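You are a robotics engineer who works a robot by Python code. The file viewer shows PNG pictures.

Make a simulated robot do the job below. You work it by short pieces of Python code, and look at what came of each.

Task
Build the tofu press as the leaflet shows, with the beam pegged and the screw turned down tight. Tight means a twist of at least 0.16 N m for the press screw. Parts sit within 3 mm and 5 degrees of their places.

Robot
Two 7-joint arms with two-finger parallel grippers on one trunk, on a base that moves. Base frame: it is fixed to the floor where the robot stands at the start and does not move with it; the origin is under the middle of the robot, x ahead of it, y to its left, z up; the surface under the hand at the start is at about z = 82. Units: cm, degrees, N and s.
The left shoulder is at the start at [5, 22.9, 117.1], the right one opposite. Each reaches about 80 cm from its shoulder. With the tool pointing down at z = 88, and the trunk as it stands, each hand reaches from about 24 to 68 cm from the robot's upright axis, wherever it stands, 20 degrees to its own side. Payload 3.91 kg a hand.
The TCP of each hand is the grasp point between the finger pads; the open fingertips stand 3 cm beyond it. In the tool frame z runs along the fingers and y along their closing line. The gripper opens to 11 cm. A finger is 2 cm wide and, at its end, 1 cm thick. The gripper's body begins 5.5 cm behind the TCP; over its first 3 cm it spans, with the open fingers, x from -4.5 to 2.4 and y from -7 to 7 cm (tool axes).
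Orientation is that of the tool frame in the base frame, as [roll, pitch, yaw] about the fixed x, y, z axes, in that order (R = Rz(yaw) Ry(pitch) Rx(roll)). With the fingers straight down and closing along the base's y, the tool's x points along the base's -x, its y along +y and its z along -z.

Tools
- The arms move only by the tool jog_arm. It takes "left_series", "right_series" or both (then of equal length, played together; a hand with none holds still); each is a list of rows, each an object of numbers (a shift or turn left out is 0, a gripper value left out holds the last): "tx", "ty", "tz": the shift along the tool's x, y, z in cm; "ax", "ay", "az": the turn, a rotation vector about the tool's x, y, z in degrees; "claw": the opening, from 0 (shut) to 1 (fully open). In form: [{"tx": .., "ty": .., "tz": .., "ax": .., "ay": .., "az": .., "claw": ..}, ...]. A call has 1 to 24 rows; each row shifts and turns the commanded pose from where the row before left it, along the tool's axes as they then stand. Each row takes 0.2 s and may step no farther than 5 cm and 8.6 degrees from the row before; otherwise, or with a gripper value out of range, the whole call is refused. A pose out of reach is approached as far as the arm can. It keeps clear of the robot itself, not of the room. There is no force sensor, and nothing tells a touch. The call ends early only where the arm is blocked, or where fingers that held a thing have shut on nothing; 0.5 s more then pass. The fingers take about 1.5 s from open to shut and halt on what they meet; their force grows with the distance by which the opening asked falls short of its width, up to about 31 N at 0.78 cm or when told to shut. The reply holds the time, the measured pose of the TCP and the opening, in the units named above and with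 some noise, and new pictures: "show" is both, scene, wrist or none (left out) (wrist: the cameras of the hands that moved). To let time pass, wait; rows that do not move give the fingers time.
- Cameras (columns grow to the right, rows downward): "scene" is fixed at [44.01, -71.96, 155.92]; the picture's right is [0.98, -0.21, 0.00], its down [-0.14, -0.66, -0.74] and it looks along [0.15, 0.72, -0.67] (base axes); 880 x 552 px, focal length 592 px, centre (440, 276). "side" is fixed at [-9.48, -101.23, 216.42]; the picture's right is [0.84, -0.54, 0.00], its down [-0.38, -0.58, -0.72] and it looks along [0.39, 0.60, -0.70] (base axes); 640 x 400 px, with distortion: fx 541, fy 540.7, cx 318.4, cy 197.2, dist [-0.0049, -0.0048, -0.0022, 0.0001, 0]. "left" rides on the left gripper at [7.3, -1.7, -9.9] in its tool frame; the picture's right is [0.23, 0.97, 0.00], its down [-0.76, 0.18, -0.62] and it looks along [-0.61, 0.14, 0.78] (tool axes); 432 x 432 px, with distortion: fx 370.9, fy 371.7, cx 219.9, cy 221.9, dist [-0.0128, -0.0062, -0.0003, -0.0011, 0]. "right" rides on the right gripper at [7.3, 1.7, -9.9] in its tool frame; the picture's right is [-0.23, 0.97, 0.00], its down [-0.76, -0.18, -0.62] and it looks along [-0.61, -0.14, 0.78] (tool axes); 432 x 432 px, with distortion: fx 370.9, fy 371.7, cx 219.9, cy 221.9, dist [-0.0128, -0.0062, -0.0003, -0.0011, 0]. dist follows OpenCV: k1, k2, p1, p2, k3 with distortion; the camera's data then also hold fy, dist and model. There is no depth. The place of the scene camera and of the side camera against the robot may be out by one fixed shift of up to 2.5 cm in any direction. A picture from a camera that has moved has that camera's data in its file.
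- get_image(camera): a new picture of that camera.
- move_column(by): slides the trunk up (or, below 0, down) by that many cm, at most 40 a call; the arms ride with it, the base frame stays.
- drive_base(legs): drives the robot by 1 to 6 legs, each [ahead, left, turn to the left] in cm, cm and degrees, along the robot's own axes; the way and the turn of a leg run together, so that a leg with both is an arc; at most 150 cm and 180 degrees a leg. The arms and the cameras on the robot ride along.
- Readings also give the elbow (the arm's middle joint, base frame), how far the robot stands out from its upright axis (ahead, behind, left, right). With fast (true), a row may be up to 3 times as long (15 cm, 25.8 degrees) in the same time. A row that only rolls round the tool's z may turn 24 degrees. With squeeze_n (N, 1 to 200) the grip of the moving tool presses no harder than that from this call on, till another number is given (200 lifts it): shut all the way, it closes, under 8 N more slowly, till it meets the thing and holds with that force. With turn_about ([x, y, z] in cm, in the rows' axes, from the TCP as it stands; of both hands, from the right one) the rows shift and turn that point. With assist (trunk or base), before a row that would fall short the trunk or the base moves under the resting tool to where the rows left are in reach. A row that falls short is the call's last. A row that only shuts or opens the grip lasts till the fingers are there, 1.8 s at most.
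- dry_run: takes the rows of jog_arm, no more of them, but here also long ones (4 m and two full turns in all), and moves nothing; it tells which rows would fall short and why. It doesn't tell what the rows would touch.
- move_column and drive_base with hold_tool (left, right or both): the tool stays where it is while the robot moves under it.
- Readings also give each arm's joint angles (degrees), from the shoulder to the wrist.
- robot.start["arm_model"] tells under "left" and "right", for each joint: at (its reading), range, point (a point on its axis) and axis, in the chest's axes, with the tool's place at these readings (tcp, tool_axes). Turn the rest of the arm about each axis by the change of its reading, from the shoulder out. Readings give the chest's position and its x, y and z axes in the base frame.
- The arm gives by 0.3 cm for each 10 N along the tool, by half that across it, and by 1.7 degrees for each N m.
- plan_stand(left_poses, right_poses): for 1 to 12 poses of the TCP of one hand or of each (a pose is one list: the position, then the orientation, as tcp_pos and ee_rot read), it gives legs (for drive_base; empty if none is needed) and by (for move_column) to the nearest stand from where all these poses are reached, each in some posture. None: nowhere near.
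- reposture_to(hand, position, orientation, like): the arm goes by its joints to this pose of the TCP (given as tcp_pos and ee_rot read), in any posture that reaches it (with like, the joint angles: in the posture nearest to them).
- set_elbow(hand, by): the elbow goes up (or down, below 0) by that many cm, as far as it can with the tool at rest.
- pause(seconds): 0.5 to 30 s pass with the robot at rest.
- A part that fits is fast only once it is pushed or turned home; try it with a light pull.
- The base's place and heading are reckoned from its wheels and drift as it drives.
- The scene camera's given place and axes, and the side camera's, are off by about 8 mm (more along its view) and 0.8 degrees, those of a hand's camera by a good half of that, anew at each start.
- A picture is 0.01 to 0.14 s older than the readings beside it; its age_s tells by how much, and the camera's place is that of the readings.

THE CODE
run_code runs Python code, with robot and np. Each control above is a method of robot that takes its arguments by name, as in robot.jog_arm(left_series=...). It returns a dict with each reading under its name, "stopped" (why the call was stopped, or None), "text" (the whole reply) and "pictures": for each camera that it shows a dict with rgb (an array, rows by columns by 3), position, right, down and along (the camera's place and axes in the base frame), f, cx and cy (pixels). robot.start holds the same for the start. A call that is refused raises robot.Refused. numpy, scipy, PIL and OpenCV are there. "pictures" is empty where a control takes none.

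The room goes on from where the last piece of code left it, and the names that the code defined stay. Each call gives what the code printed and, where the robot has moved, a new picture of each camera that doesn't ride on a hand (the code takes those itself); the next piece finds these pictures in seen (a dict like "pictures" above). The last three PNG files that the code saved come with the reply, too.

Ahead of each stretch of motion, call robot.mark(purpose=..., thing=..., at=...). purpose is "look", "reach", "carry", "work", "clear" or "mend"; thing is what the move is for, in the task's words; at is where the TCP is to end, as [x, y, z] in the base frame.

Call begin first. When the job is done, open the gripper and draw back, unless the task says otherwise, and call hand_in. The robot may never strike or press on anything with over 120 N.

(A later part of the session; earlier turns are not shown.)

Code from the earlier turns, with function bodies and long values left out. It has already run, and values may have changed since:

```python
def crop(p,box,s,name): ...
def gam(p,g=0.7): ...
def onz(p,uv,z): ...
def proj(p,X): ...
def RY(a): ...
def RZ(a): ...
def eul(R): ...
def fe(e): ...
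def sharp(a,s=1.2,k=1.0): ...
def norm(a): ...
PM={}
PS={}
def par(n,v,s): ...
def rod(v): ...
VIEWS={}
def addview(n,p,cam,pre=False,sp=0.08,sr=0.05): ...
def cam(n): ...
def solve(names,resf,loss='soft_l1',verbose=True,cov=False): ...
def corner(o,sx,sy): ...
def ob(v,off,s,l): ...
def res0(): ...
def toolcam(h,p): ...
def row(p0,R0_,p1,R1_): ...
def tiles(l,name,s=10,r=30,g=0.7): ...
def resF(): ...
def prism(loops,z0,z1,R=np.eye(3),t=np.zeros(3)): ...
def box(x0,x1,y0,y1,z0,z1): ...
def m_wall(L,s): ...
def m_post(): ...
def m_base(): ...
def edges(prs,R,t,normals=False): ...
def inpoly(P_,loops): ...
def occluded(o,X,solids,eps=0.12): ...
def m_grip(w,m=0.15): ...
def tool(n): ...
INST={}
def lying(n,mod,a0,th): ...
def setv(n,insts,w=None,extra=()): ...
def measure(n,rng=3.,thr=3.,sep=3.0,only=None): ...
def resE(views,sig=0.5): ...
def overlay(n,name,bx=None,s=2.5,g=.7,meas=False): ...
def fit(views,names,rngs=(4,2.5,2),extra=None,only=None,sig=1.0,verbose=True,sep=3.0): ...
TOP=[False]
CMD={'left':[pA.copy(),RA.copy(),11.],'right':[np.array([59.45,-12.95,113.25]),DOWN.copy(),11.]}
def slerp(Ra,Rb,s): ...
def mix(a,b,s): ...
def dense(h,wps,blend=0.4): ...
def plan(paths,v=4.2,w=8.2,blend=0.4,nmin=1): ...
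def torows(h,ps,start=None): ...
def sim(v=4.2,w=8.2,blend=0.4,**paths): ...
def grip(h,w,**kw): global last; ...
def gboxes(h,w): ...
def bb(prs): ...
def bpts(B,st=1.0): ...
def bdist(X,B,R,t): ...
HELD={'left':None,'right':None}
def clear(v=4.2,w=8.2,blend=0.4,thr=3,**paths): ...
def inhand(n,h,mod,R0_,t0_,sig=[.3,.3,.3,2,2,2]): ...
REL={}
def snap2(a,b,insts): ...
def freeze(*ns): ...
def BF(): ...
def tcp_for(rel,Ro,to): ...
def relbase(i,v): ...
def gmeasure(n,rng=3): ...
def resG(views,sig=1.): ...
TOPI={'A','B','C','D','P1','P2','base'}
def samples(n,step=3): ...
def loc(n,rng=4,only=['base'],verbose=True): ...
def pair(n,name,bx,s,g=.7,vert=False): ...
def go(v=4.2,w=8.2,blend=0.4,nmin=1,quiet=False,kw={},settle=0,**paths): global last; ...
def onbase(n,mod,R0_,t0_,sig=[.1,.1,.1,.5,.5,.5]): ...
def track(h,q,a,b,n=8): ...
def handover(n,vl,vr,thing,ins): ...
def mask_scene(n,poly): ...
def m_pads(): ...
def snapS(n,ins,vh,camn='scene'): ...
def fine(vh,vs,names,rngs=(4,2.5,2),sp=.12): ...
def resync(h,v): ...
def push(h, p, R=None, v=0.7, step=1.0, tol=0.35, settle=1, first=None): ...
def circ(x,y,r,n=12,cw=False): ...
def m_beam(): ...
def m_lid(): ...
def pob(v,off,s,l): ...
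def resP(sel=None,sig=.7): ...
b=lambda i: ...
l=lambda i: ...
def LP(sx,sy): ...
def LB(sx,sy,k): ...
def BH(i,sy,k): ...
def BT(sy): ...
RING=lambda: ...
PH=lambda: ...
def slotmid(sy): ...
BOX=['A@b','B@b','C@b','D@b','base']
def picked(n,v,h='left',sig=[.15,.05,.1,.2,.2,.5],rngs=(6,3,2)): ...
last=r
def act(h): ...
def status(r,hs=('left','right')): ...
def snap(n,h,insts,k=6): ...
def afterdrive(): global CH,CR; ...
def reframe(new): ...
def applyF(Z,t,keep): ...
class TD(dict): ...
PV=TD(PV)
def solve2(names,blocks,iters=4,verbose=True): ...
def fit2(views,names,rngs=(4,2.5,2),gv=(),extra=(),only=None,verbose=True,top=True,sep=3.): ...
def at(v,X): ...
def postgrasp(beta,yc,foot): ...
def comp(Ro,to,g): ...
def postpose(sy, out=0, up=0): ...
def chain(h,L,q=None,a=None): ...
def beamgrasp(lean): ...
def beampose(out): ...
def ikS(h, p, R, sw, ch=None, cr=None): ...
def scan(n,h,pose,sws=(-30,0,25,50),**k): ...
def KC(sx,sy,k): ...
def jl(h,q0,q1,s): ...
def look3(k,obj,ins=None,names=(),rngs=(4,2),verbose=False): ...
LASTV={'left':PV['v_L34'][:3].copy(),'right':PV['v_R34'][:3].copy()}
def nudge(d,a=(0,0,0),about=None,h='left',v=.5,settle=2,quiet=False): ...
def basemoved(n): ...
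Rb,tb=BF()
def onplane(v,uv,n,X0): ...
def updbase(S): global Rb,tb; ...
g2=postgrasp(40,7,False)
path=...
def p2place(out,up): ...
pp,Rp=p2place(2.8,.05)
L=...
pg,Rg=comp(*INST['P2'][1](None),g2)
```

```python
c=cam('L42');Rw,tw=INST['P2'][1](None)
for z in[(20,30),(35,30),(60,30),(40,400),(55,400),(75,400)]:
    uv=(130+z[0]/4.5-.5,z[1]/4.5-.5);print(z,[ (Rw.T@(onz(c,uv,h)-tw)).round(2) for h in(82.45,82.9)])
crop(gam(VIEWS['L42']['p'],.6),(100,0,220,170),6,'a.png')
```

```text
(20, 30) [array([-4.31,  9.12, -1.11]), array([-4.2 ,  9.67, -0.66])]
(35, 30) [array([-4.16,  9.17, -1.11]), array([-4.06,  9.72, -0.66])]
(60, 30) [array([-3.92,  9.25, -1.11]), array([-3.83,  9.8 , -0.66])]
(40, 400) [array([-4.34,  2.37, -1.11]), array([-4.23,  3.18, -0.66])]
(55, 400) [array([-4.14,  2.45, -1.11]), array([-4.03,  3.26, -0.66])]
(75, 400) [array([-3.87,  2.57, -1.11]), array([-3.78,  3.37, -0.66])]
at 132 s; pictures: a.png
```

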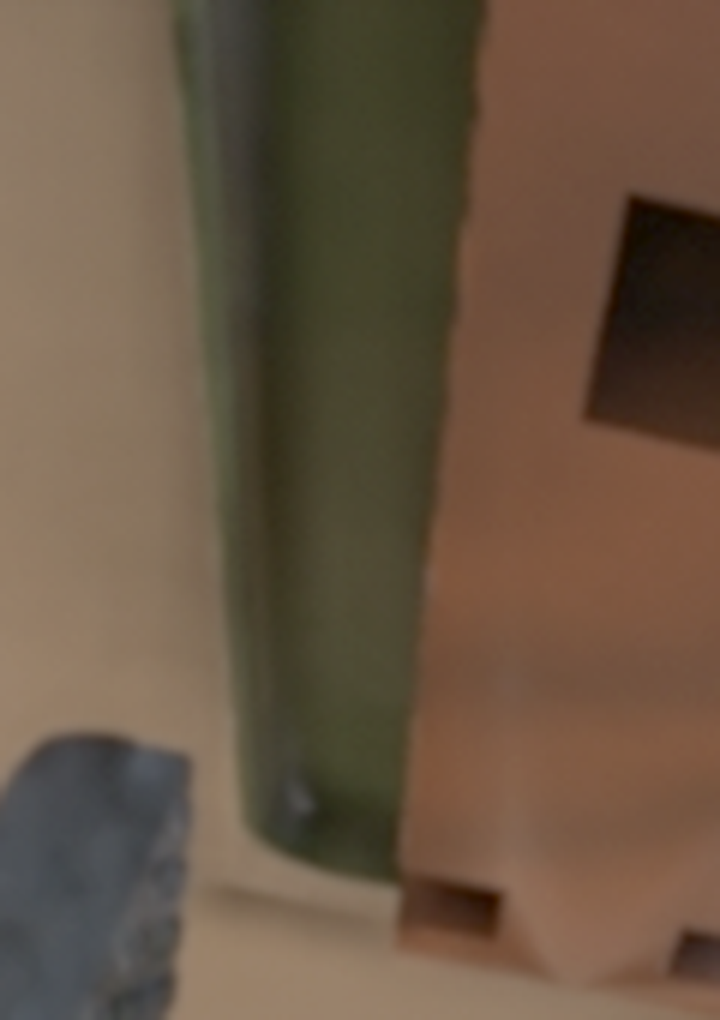

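```python
pg1=pg+[-.05,.03,.1]
robot.mark(purpose='reach',thing='second post',at=pg1.tolist())
go(left=[(pg1-Rg[:,2]*2.2+[0,0,1.],Rg,5.5),(pg1,Rg,5.5)],v=2.0,settle=1)
grip('left',0)
picked('P2','L43');overlay('L43','a.png',s=2.3);print(PV['P2@L'])
```

```text
left p [75.21  1.8  85.44] err [ 0.23  0.09 -0.28] fk err [ 0.06  0.03 -0.09] rot err [0.23 0.02 0.22] w 5.54 
   q [95.5, 26.2, -129.9, 100.9, -138.6, 62.5, -63.6] elbow [59.25, 24.19, 118.48]
t 133.1 chest [18.97, -3.03, 117.13] stopped None
left p [75.2   1.79 85.44] err [ 0.22  0.08 -0.28] fk err [ 0.09  0.11 -0.09] rot err [0.23 0.02 0.22] w 4.32 
   q [95.5, 26.3, -129.9, 100.9, -138.6, 62.5, -63.5] elbow [59.23, 24.37, 118.86]
t 134.2 chest [18.97, -3.03, 117.13] stopped None
P2@L [ 0.01  0.01  0.05  0.24 -0.07 -0.61] +- [0.02 0.02 0.02 0.12 0.06 0.13]
{'L43': (239, 0.64)}
('post', array([[ 0.01,  0.77, -0.64],
       [ 1.  , -0.  ,  0.01],
       [ 0.01, -0.64, -0.77]]), array([-4.83,  0.01,  6.75]))
[ 0.01  0.01  0.05  0.24 -0.07 -0.61]
at 134 s; pictures: scene, side, a.png
```

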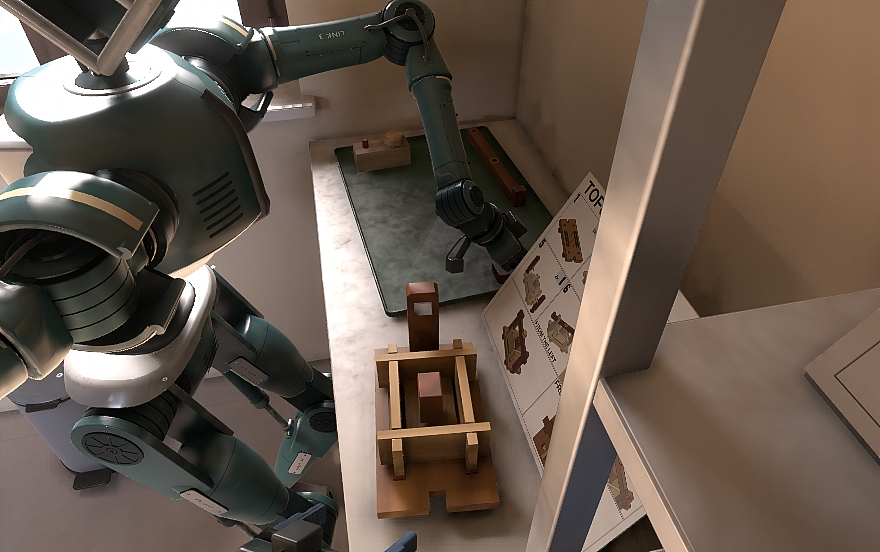

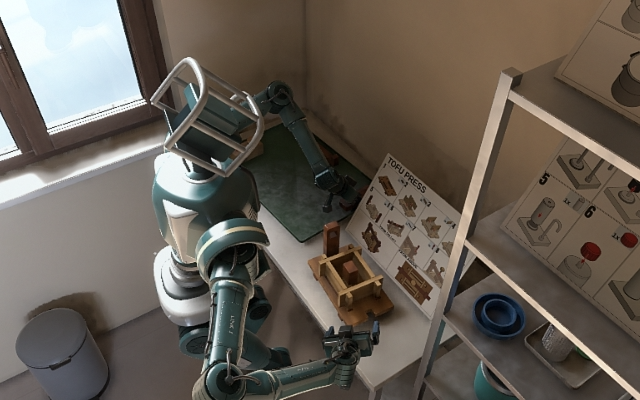

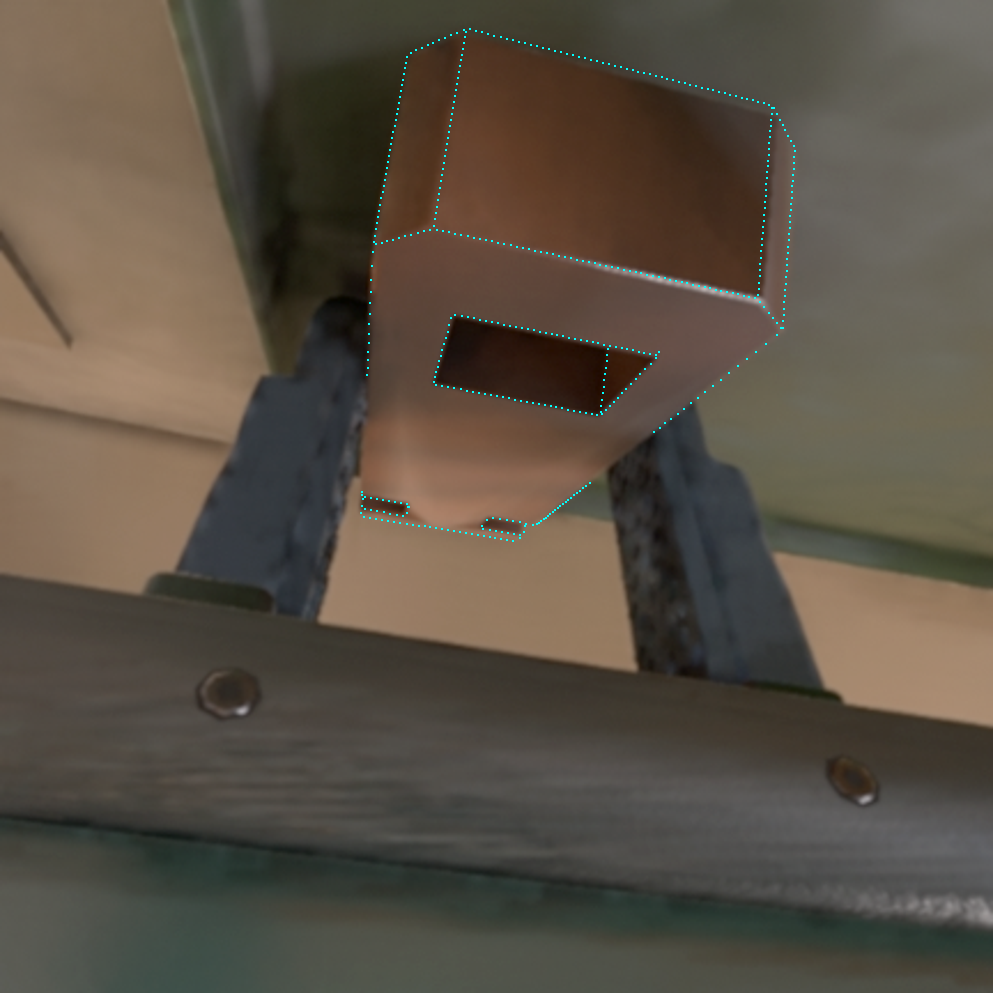

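```python
def p2tcp(out,up):
    R,t=postpose(-1,out,up);return tcp_for(REL['P2@L'](),RZ(180)@R,t)
pp,Rp=p2tcp(2.7,.1);pp=pp-LASTV['left'];p0,R0_,_=CMD['left']
path=[(p0+[-3,1,6],R0_),(np.array([60,1,106.]),slerp(R0_,Rp,.45)),(np.array([53,-15,114.]),slerp(R0_,Rp,.9)),(np.array([51,-38,108.5]),Rp),(pp+[0,-.3,6],Rp),(pp,Rp)]
sim(left=path);clear(left=path,thr=5);print(pp)
```

```text
rows 24
left end [  84.  -12. -105.   75.  -98.   25.    7.] min [  84.  -12. -129.   75. -138.   25.  -65.] max [111.  45. -89. 124. -71.  73.   7.] err 0.0 elbow [ 55.99   3.75 113.44]
every row is in reach
clearance {('left:held', 'tray'): (-0.01, '46/46'), ('left', 'tray'): (1.25, '1/46'), ('left', 'leaflet'): (1.11, '1/46'), ('left:held', 'P1@b'): (2.33, '26/46'), ('left:held', 'right'): (3.64, '43/46'), ('left:held', 'base'): (0.68, '46/46'), ('left', 'right'): (3.74, '44/46'), ('left', 'A@b'): (2.22, '46/46'), ('left', 'B@b'): (2.25, '46/46'), ('left', 'C@b'): (2.21, '46/46'), ('left', 'LD@b'): (2.93, '46/46')}
[ 50.82 -39.49  93.3 ]
at 134 s; pictures: scene, side
```

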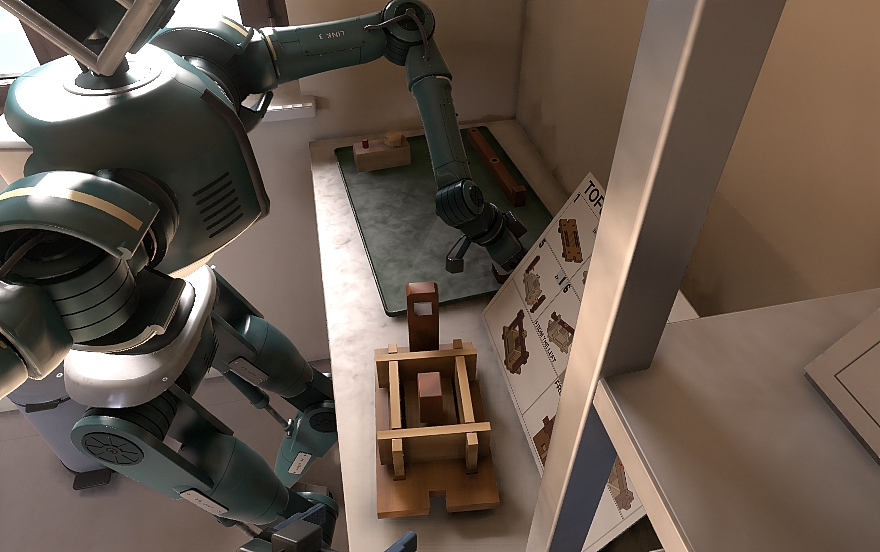

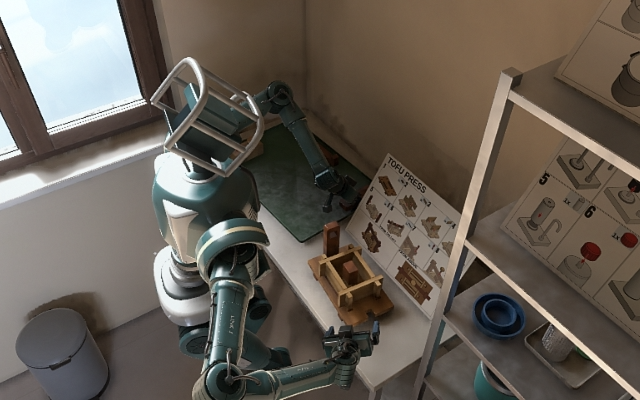

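```python
pp,Rp=p2tcp(2.75,.28);pp=pp-LASTV['left']
path=[(p0+[-3,1,6],R0_),(np.array([60,1,107.]),slerp(R0_,Rp,.45)),(np.array([53,-15,115.]),slerp(R0_,Rp,.9)),(np.array([51,-38,108.5]),Rp),(pp+[0,-.4,6],Rp),(pp,Rp)]
robot.mark(purpose='carry',thing='second post to the right notch',at=p2tcp(0,.05)[0].tolist())
go(left=path,v=3.8,settle=2)
snap('L44','left',['P2@L']);VIEWS['L44']['insts']=['P2@L'];TOPI.add('P2@L');TOP[0]=True;fit(['L44'],['P2@L'],rngs=(6,3,2));TOP[0]=False;TOPI.discard('P2@L')
ALL=BOX+['P1@b']
r=look3(45,'P2@L',ALL,rngs=(6,4,2));print(LASTV)
overlay('R45','b.png',s=2.3);overlay('L45','a.png',s=2.3)
u,v=proj(cam('S45'),tb+Rb@[0,-13,0]);pair('S45','c.png',(int(u)-70,int(v)-110,int(u)+70,min(552,int(v)+50)),5)
```

```text
left p [ 50.76 -39.47  93.16] err [-0.06  0.07 -0.32] fk err [-0.07  0.09 -0.3 ] rot err [0.18 0.04 0.06] w 4.3 
   q [89.0, -13.8, -111.4, 75.0, -92.2, 19.7, 8.4] elbow [55.86, 2.92, 116.18]
t 140.2 chest [18.98, -3.03, 117.14] stopped None
P2@L [-0.09 -0.01  0.17 -0.05 -0.16 -0.43] +- [0.01 0.03 0.02 0.14 0.07 0.11]
{'L44': (184, 0.21)}
45 (array([ -0.01, -14.7 ,  -0.12]), array([ 0.31, -0.05, -0.32])) {'L45': 0.35, 'R45': 0.41, 'S45': 0.43}
{'left': array([0.02, 0.08, 0.01]), 'right': array([ 0.1 , -0.06, -0.02])}
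at 140 s; pictures: scene, side, b.png, a.png, c.png
```

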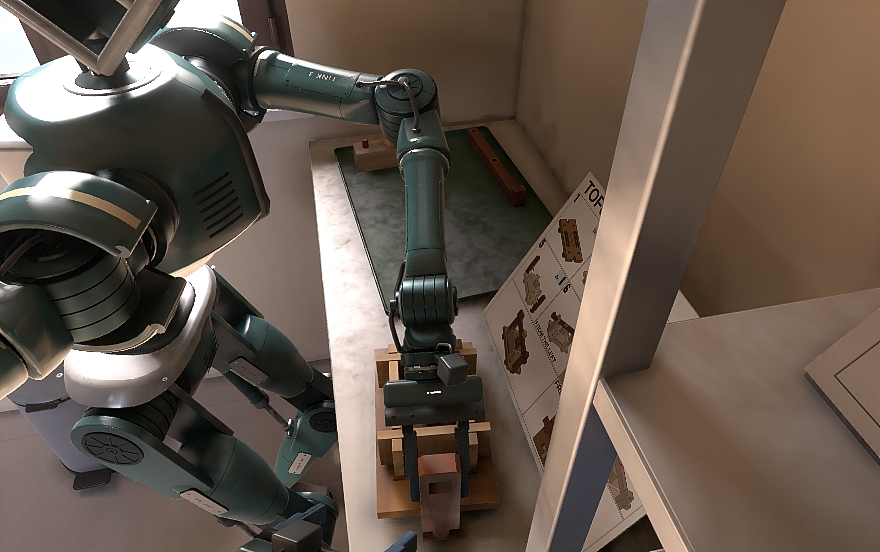

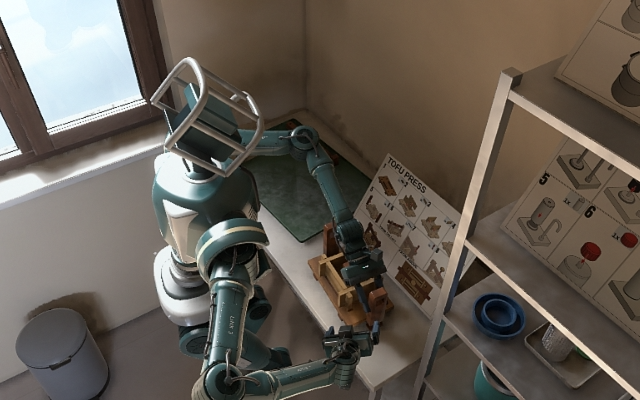

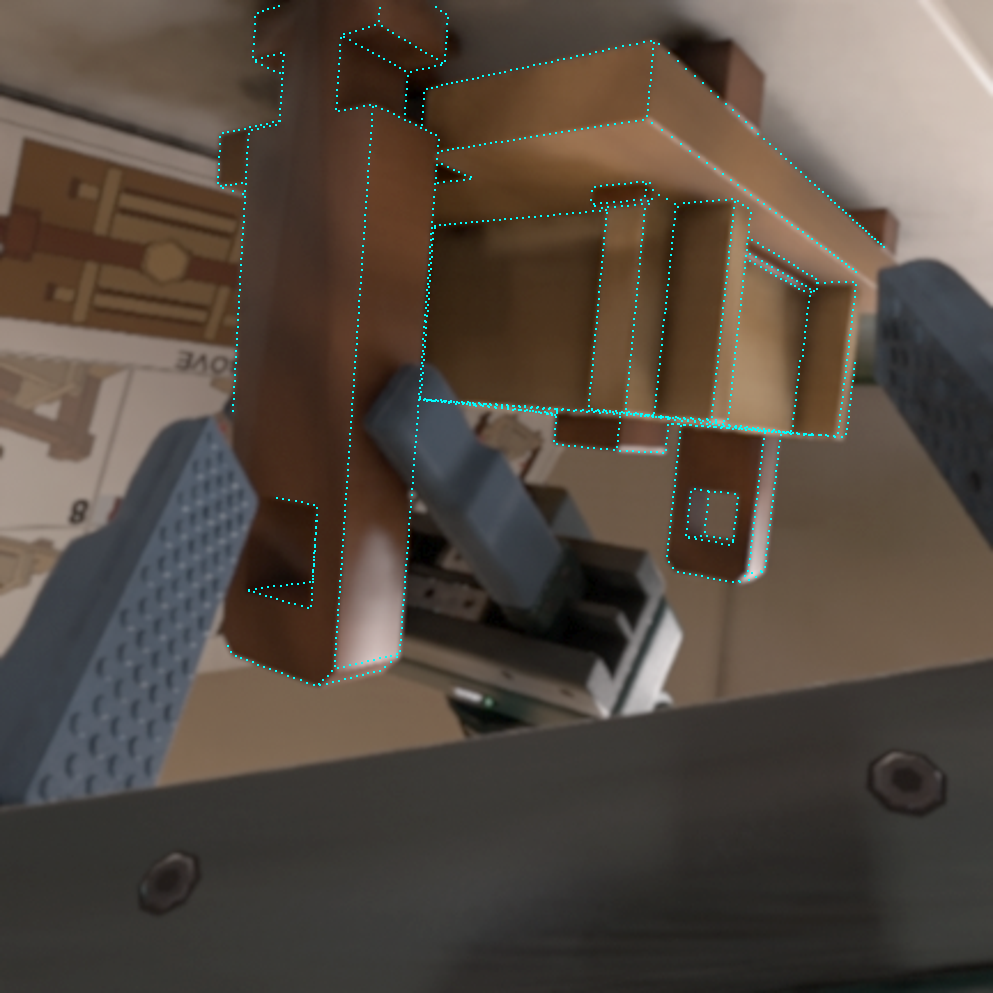

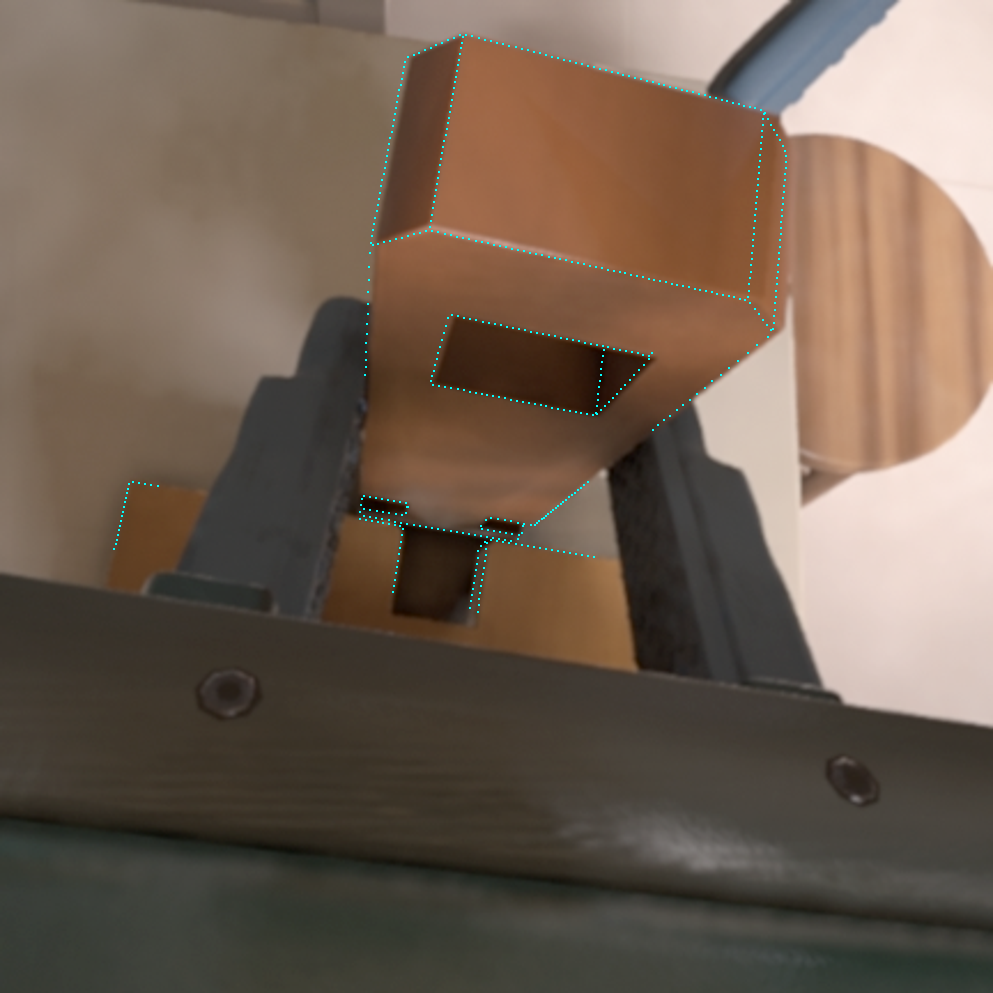

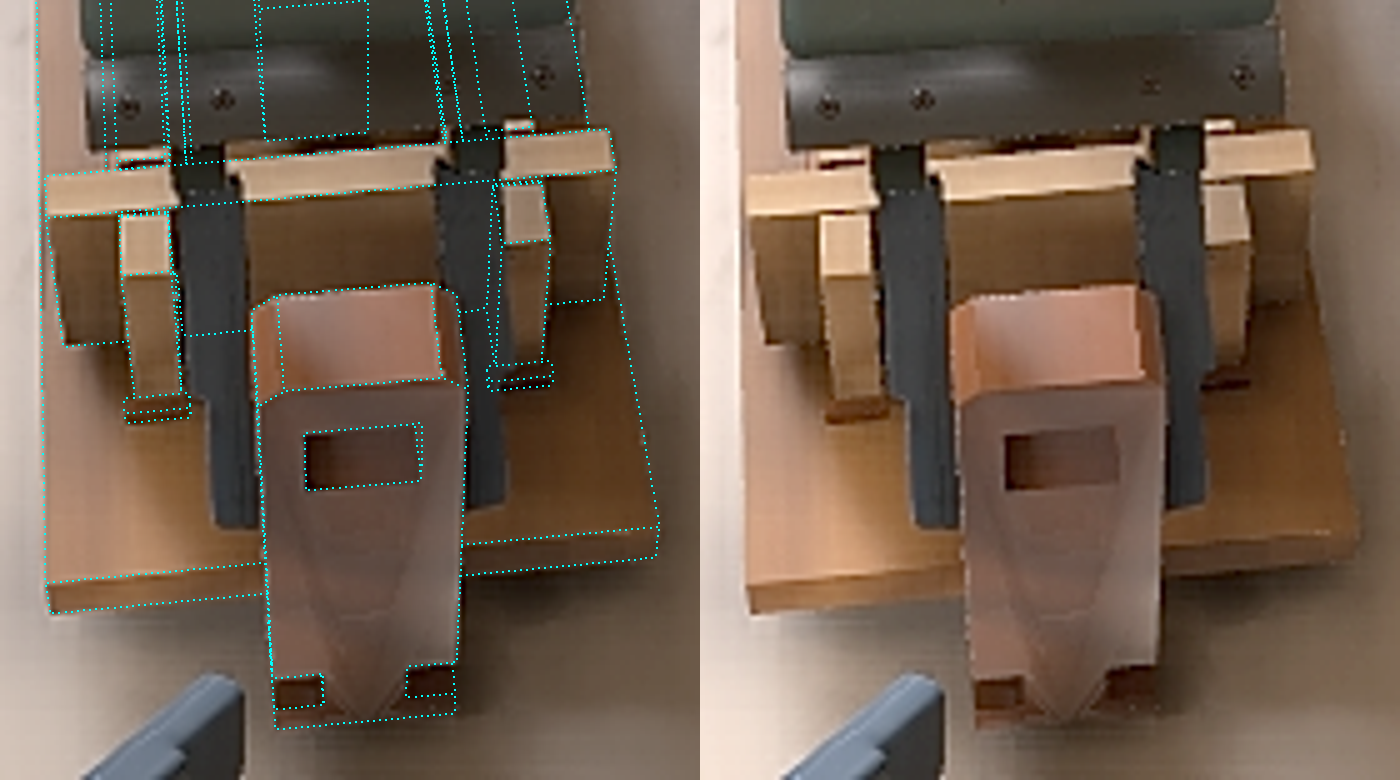

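```python
PV['P2@L']=np.array([0,0.01,0.07,.2,-.07,-.6])
VIEWS['S45']['extra']=[(m_grip(4.3),*tool('L45'))]
fit2(['L45','R45','S45'],['P2@L','v_L45','v_R45'],rngs=(5,3,2),top=False);print(relbase('P2@L','L45'))
pair('R45','b.png',(100,0,230,100),9,g=.5,vert=True);pair('L45','a.png',(140,0,360,280),3.2)
```

```text
P2@L [-0.07  0.01  0.15 -0.04 -0.1  -0.25] +- [0.01 0.01 0.01 0.09 0.04 0.07]
v_L45 [ 0.06  0.05 -0.01 -0.01 -0.08 -0.04] +- [0.02 0.02 0.01 0.04 0.04 0.05]
v_R45 [ 0.1  -0.05 -0.02  0.01  0.07  0.22] +- [0.02 0.02 0.02 0.03 0.04 0.03]
{'L45': (440, 0.35), 'R45': (886, 0.37), 'S45': (468, 0.4)}
(array([ -0.02, -14.71,  -0.12]), array([ 0.29, -0.1 , -0.44]))
at 140 s; pictures: b.png, a.png
```

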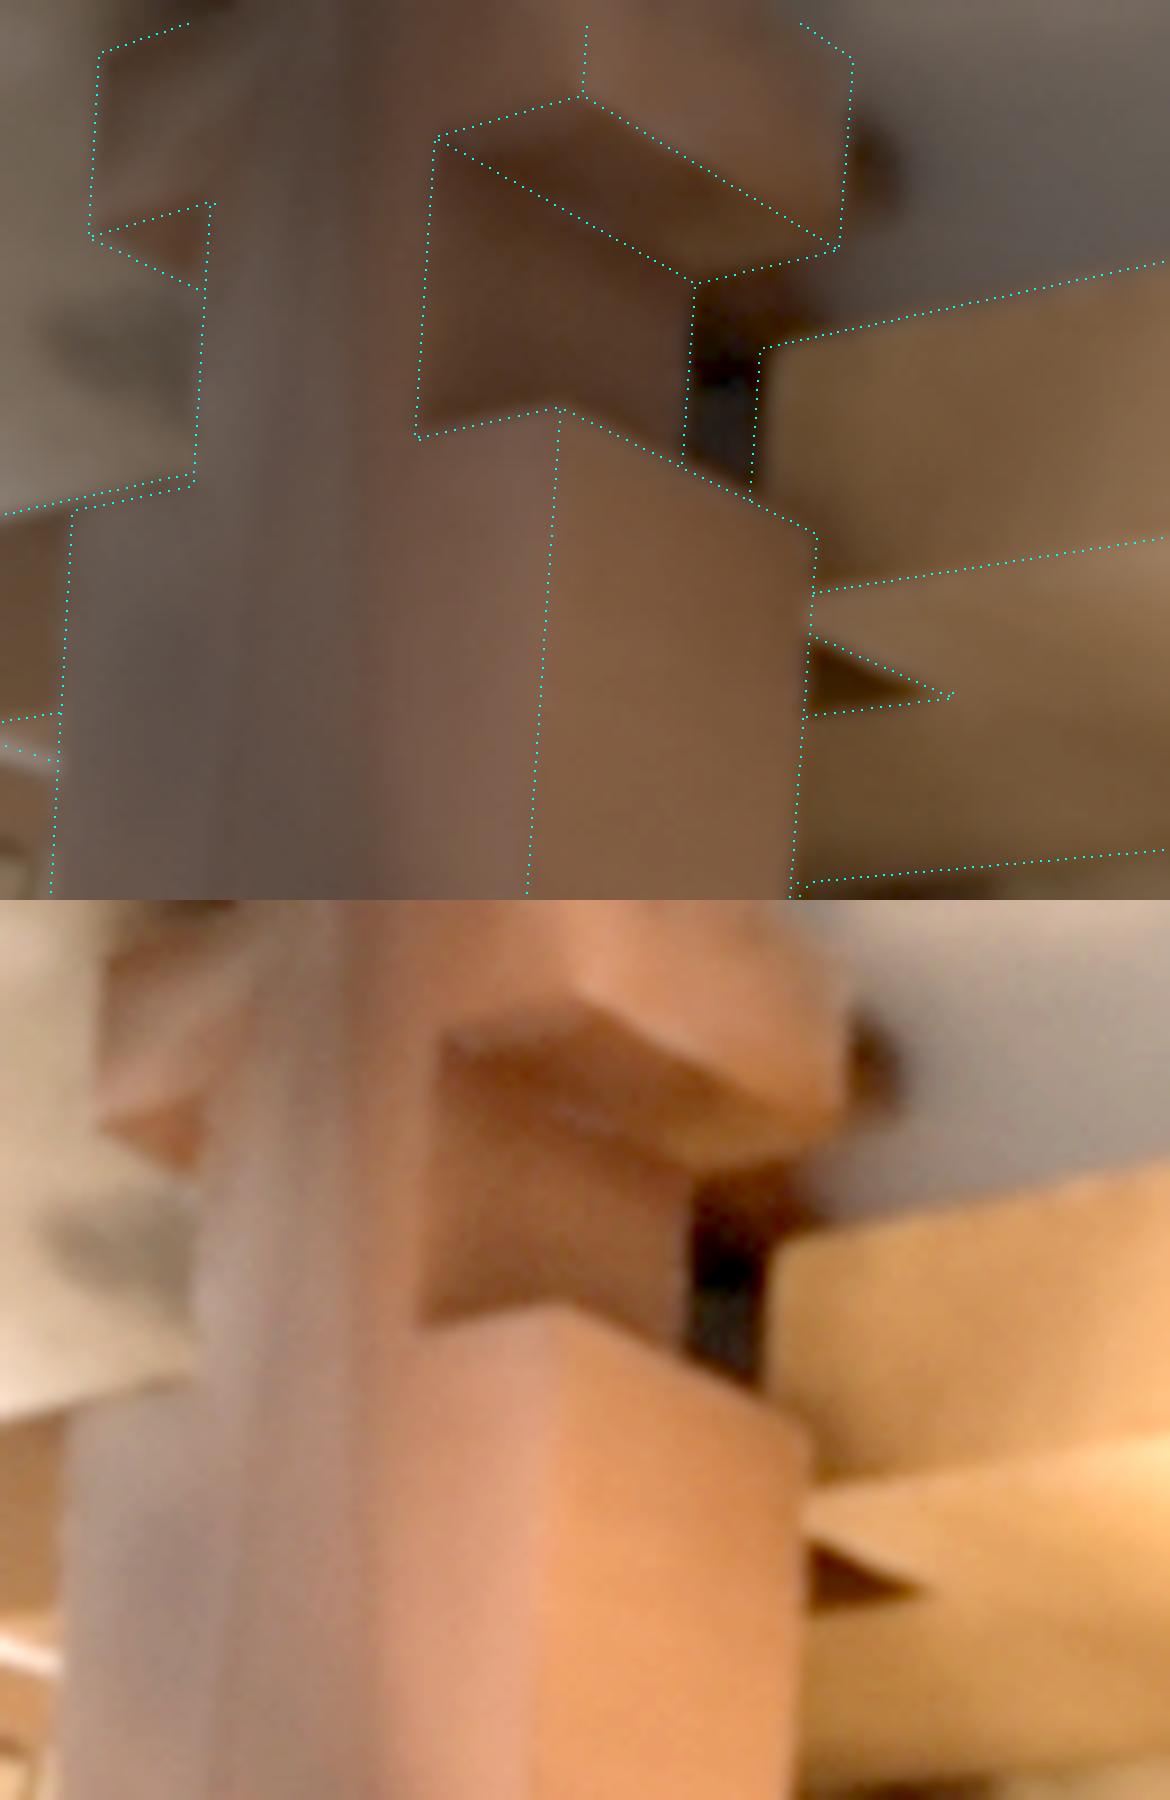

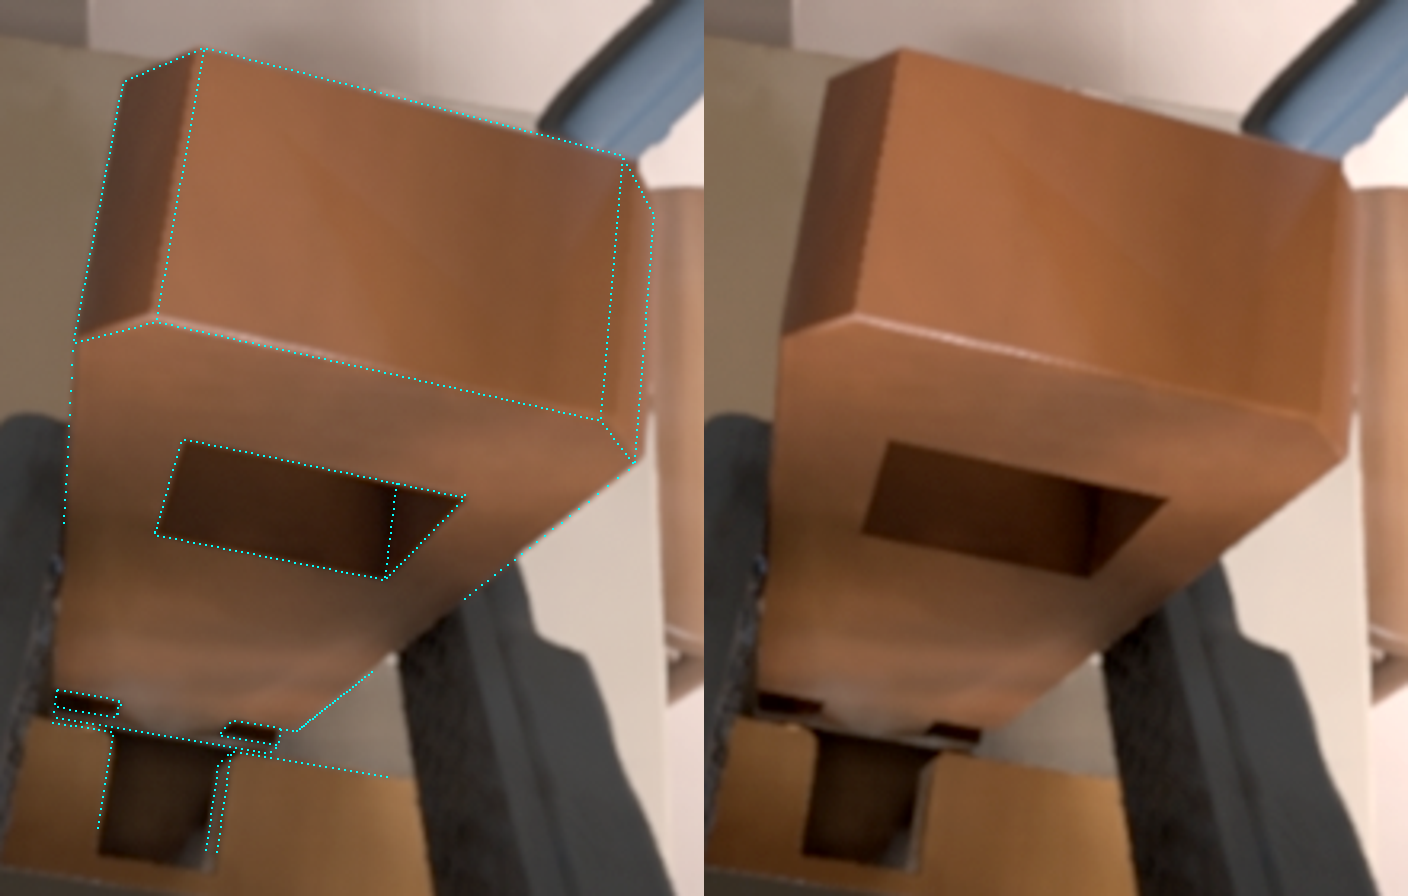

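```python
HELD['left']=('post',*REL['P2@L']())
neck=INST['P2@L'][1]('L45')[1]
nudge([.02,.46,.2],(-.2,.1,.4),about=neck,v=.2,settle=2)
def look4(k,obj,ins,names=(),rngs=(4,2)):
    ins=ins+[obj];L,R,S=f'L{k}',f'R{k}',f'S{k}'
    snap2(L,R,ins);snap(S,'scene',ins,8);VIEWS[S]['other']=lambda:tool(L);VIEWS[S]['extra']=[(m_grip(last['left_width']),*tool(L))]
    for n,c in((L,'left'),(R,'right')):
        PS['v_'+n][:3]=.15;PV['v_'+n][:3]=LASTV[c]
    fit2([L,R,S],['v_'+L,'v_'+R]+list(names),rngs=rngs,top=False,verbose=False)
    LASTV['left']=PV['v_'+L][:3].copy();LASTV['right']=PV['v_'+R][:3].copy()
    r=relbase(obj,L);print(k,r,{n:round(float(np.median(abs(resE([n],1))))*1.48,2) for n in(L,R,S)},'base moved',basemoved(S));return r
r=look4(46,'P2@L',ALL);pair('R46','b.png',(100,0,230,100),9,g=.5,vert=True)
```

```text
left p [ 50.84 -39.1   93.49] err [-0.06 -0.04 -0.18] fk err [ 0.   -0.01 -0.15] rot err [-0.22  0.05  0.18] w 4.3 
   q [89.9, -13.0, -111.8, 76.5, -94.2, 18.9, 11.3] elbow [55.85, 3.24, 116.31]
t 141.5 chest [18.97, -3.04, 117.14] stopped None
46 (array([  0.09, -14.37,   0.17]), array([-0.18, -0.06,  0.  ])) {'L46': 0.34, 'R46': 0.34, 'S46': 0.42} base moved [-0.01 -0.04 -0.   -0.06]
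at 142 s; pictures: scene, side, b.png
```

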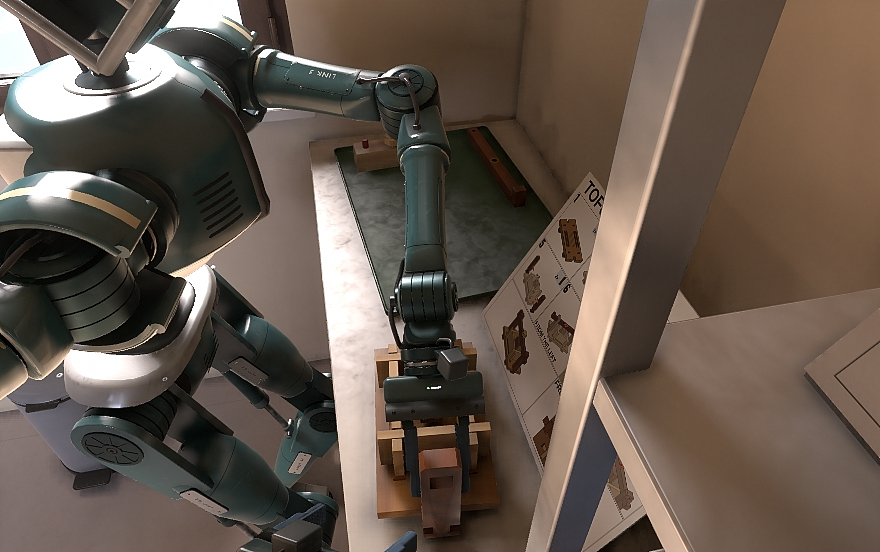

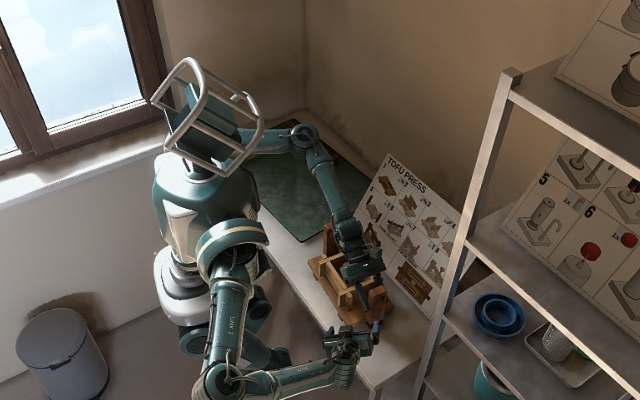

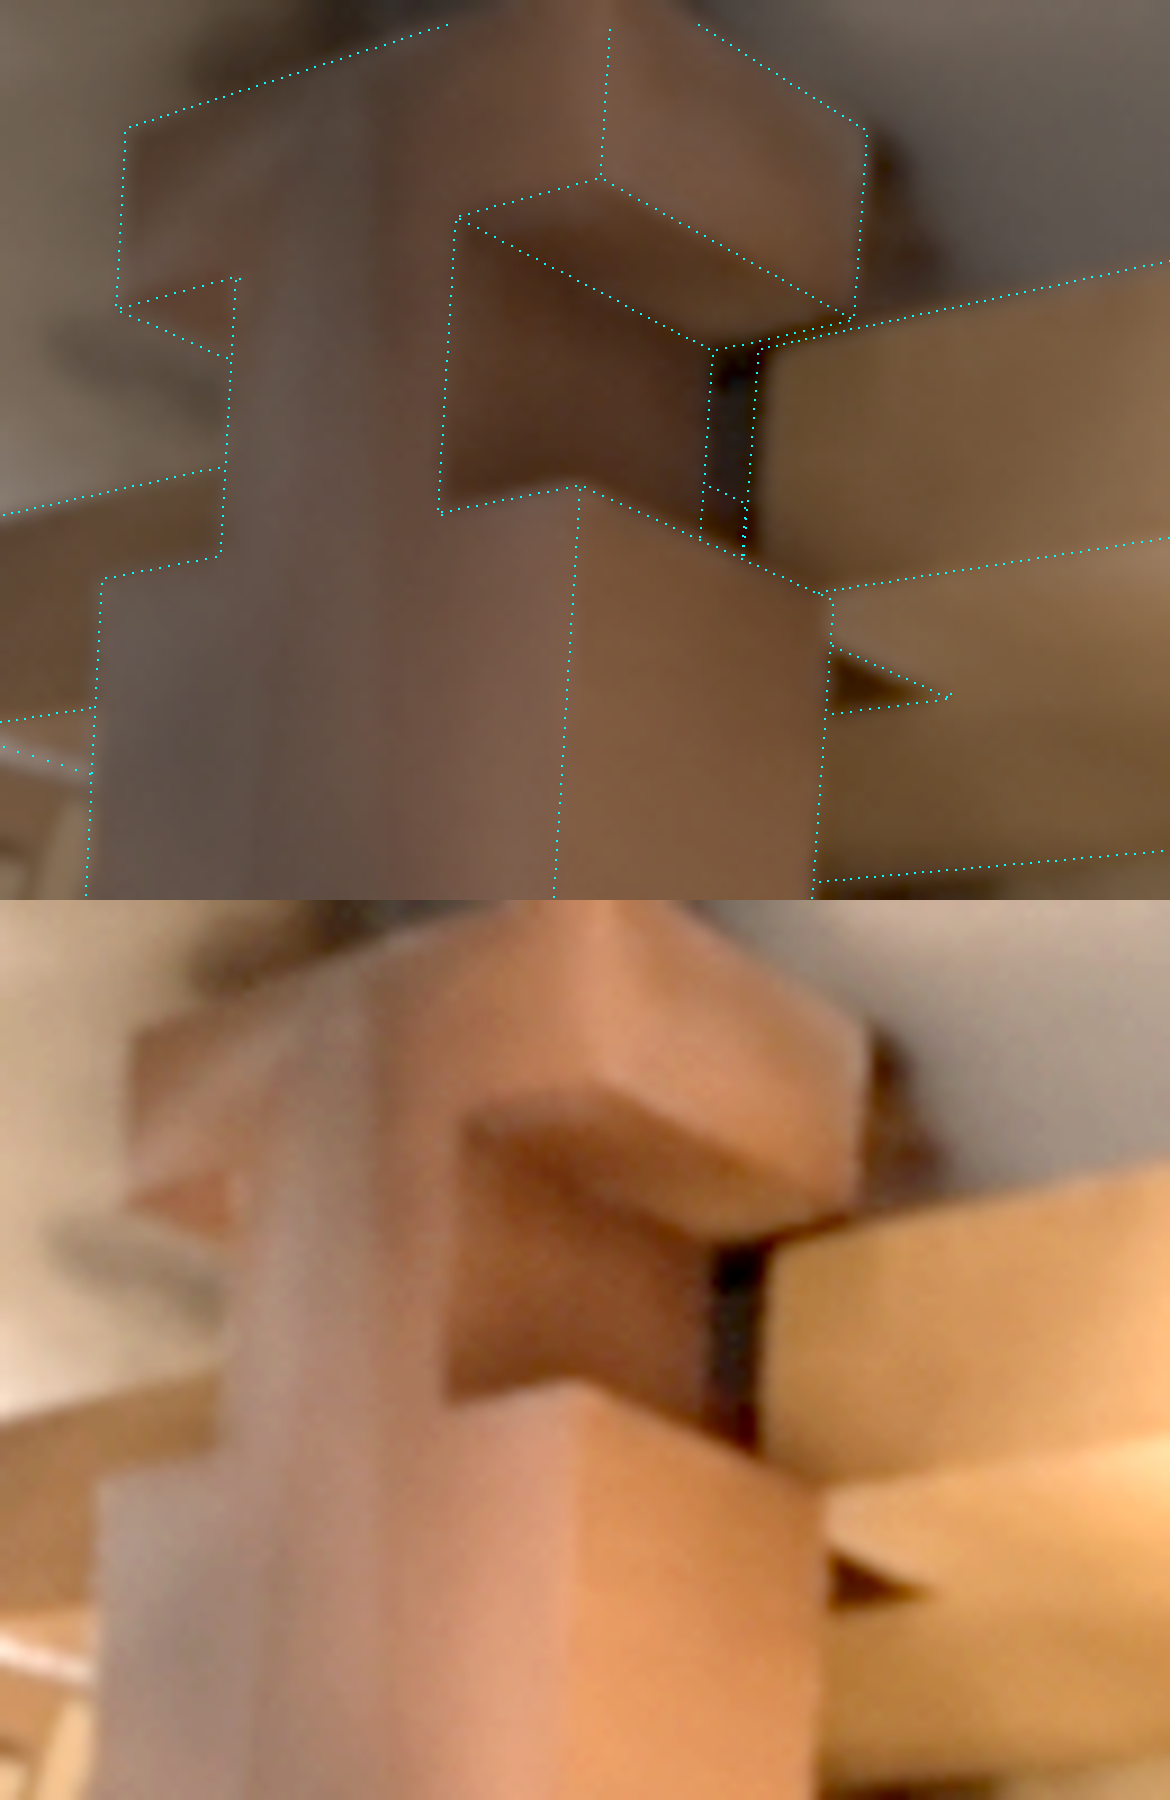

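```python
robot.mark(purpose='work',thing='right post into its notch',at=p2tcp(0,.05)[0].tolist())
nudge([-.06,.26,-.1],v=.12,settle=2)
r=look4(47,'P2@L',ALL);pair('R47','b.png',(100,0,230,100),9,g=.5,vert=True)
```

```text
left p [ 50.89 -38.85  93.42] err [ 0.02 -0.06 -0.15] fk err [ 0.03  0.03 -0.13] rot err [-0.32  0.07 -0.02] w 4.3 
   q [89.9, -12.4, -112.0, 77.3, -94.9, 18.4, 11.9] elbow [56.16, 3.54, 116.36]
t 143.0 chest [18.97, -3.06, 117.14] stopped None
47 (array([  0.05, -14.12,   0.14]), array([-0.36, -0.11, -0.02])) {'L47': 0.33, 'R47': 0.33, 'S47': 0.33} base moved [-0.01 -0.01 -0.   -0.02]
at 143 s; pictures: scene, side, b.png
```

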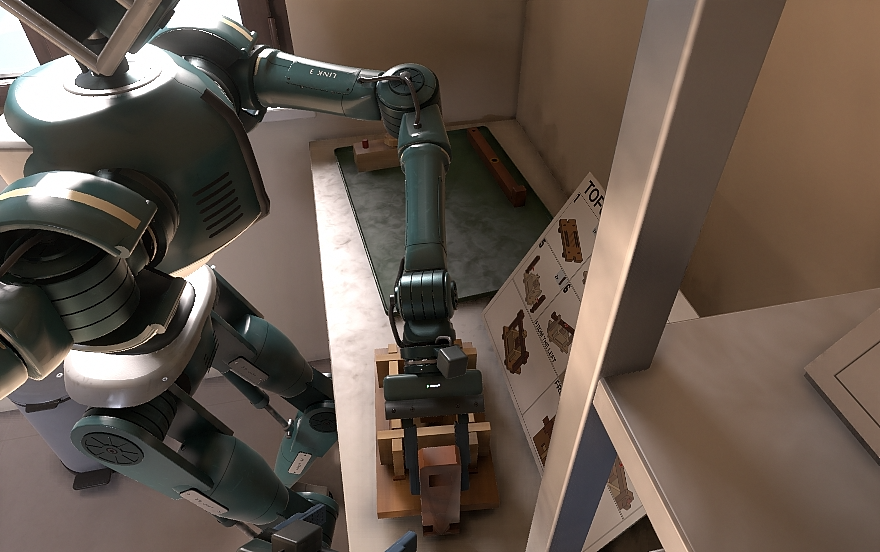

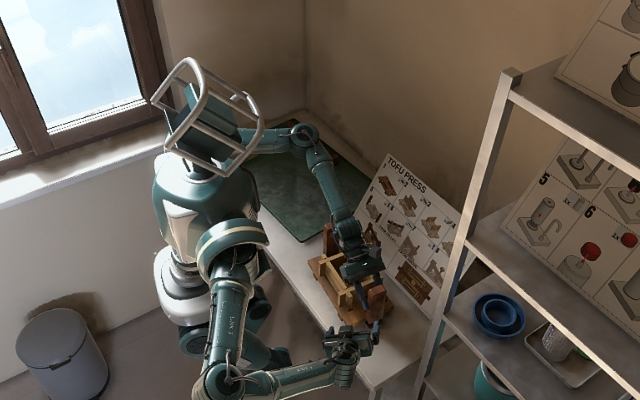

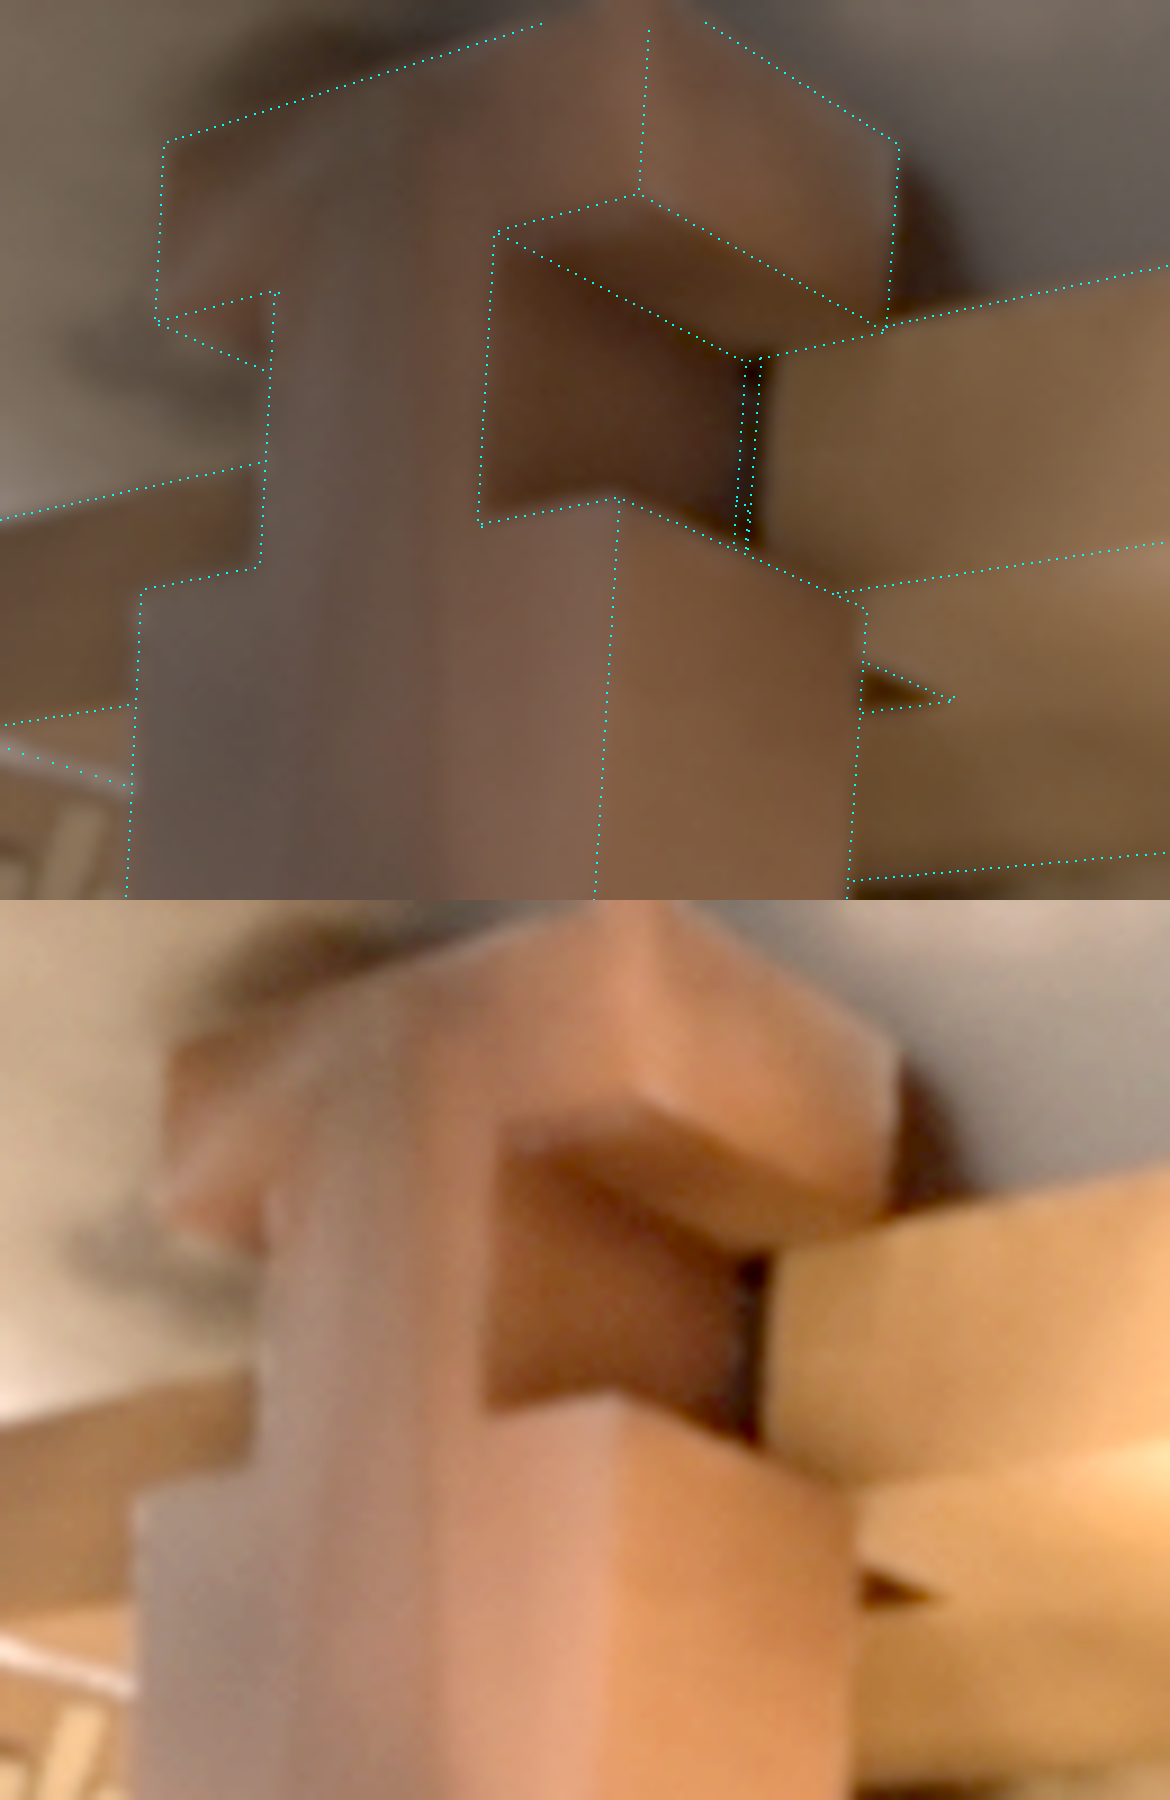

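```python
p,R,_=CMD['left']
go(left=[(p+Rb@[-.02,.08,-.09],R),(p+Rb@[-.03,.45,-.11],R)],v=.13,settle=2)
r=look4(48,'P2@L',ALL);pair('R48','b.png',(100,0,230,100),6,g=.5)
```

```text
left p [ 50.94 -38.46  93.3 ] err [ 0.05 -0.12 -0.16] fk err [-0.01 -0.06 -0.06] rot err [-0.11  0.1   0.1 ] w 4.3 
   q [90.2, -11.9, -112.2, 78.2, -95.6, 18.4, 12.9] elbow [56.47, 3.7, 116.5]
t 144.6 chest [18.96, -3.02, 117.14] stopped None
48 (array([  0.02, -13.67,   0.05]), array([-0.14, -0.04, -0.01])) {'L48': 0.35, 'R48': 0.32, 'S48': 0.38} base moved [-0.01  0.01  0.   -0.  ]
at 145 s; pictures: scene, side, b.png
```

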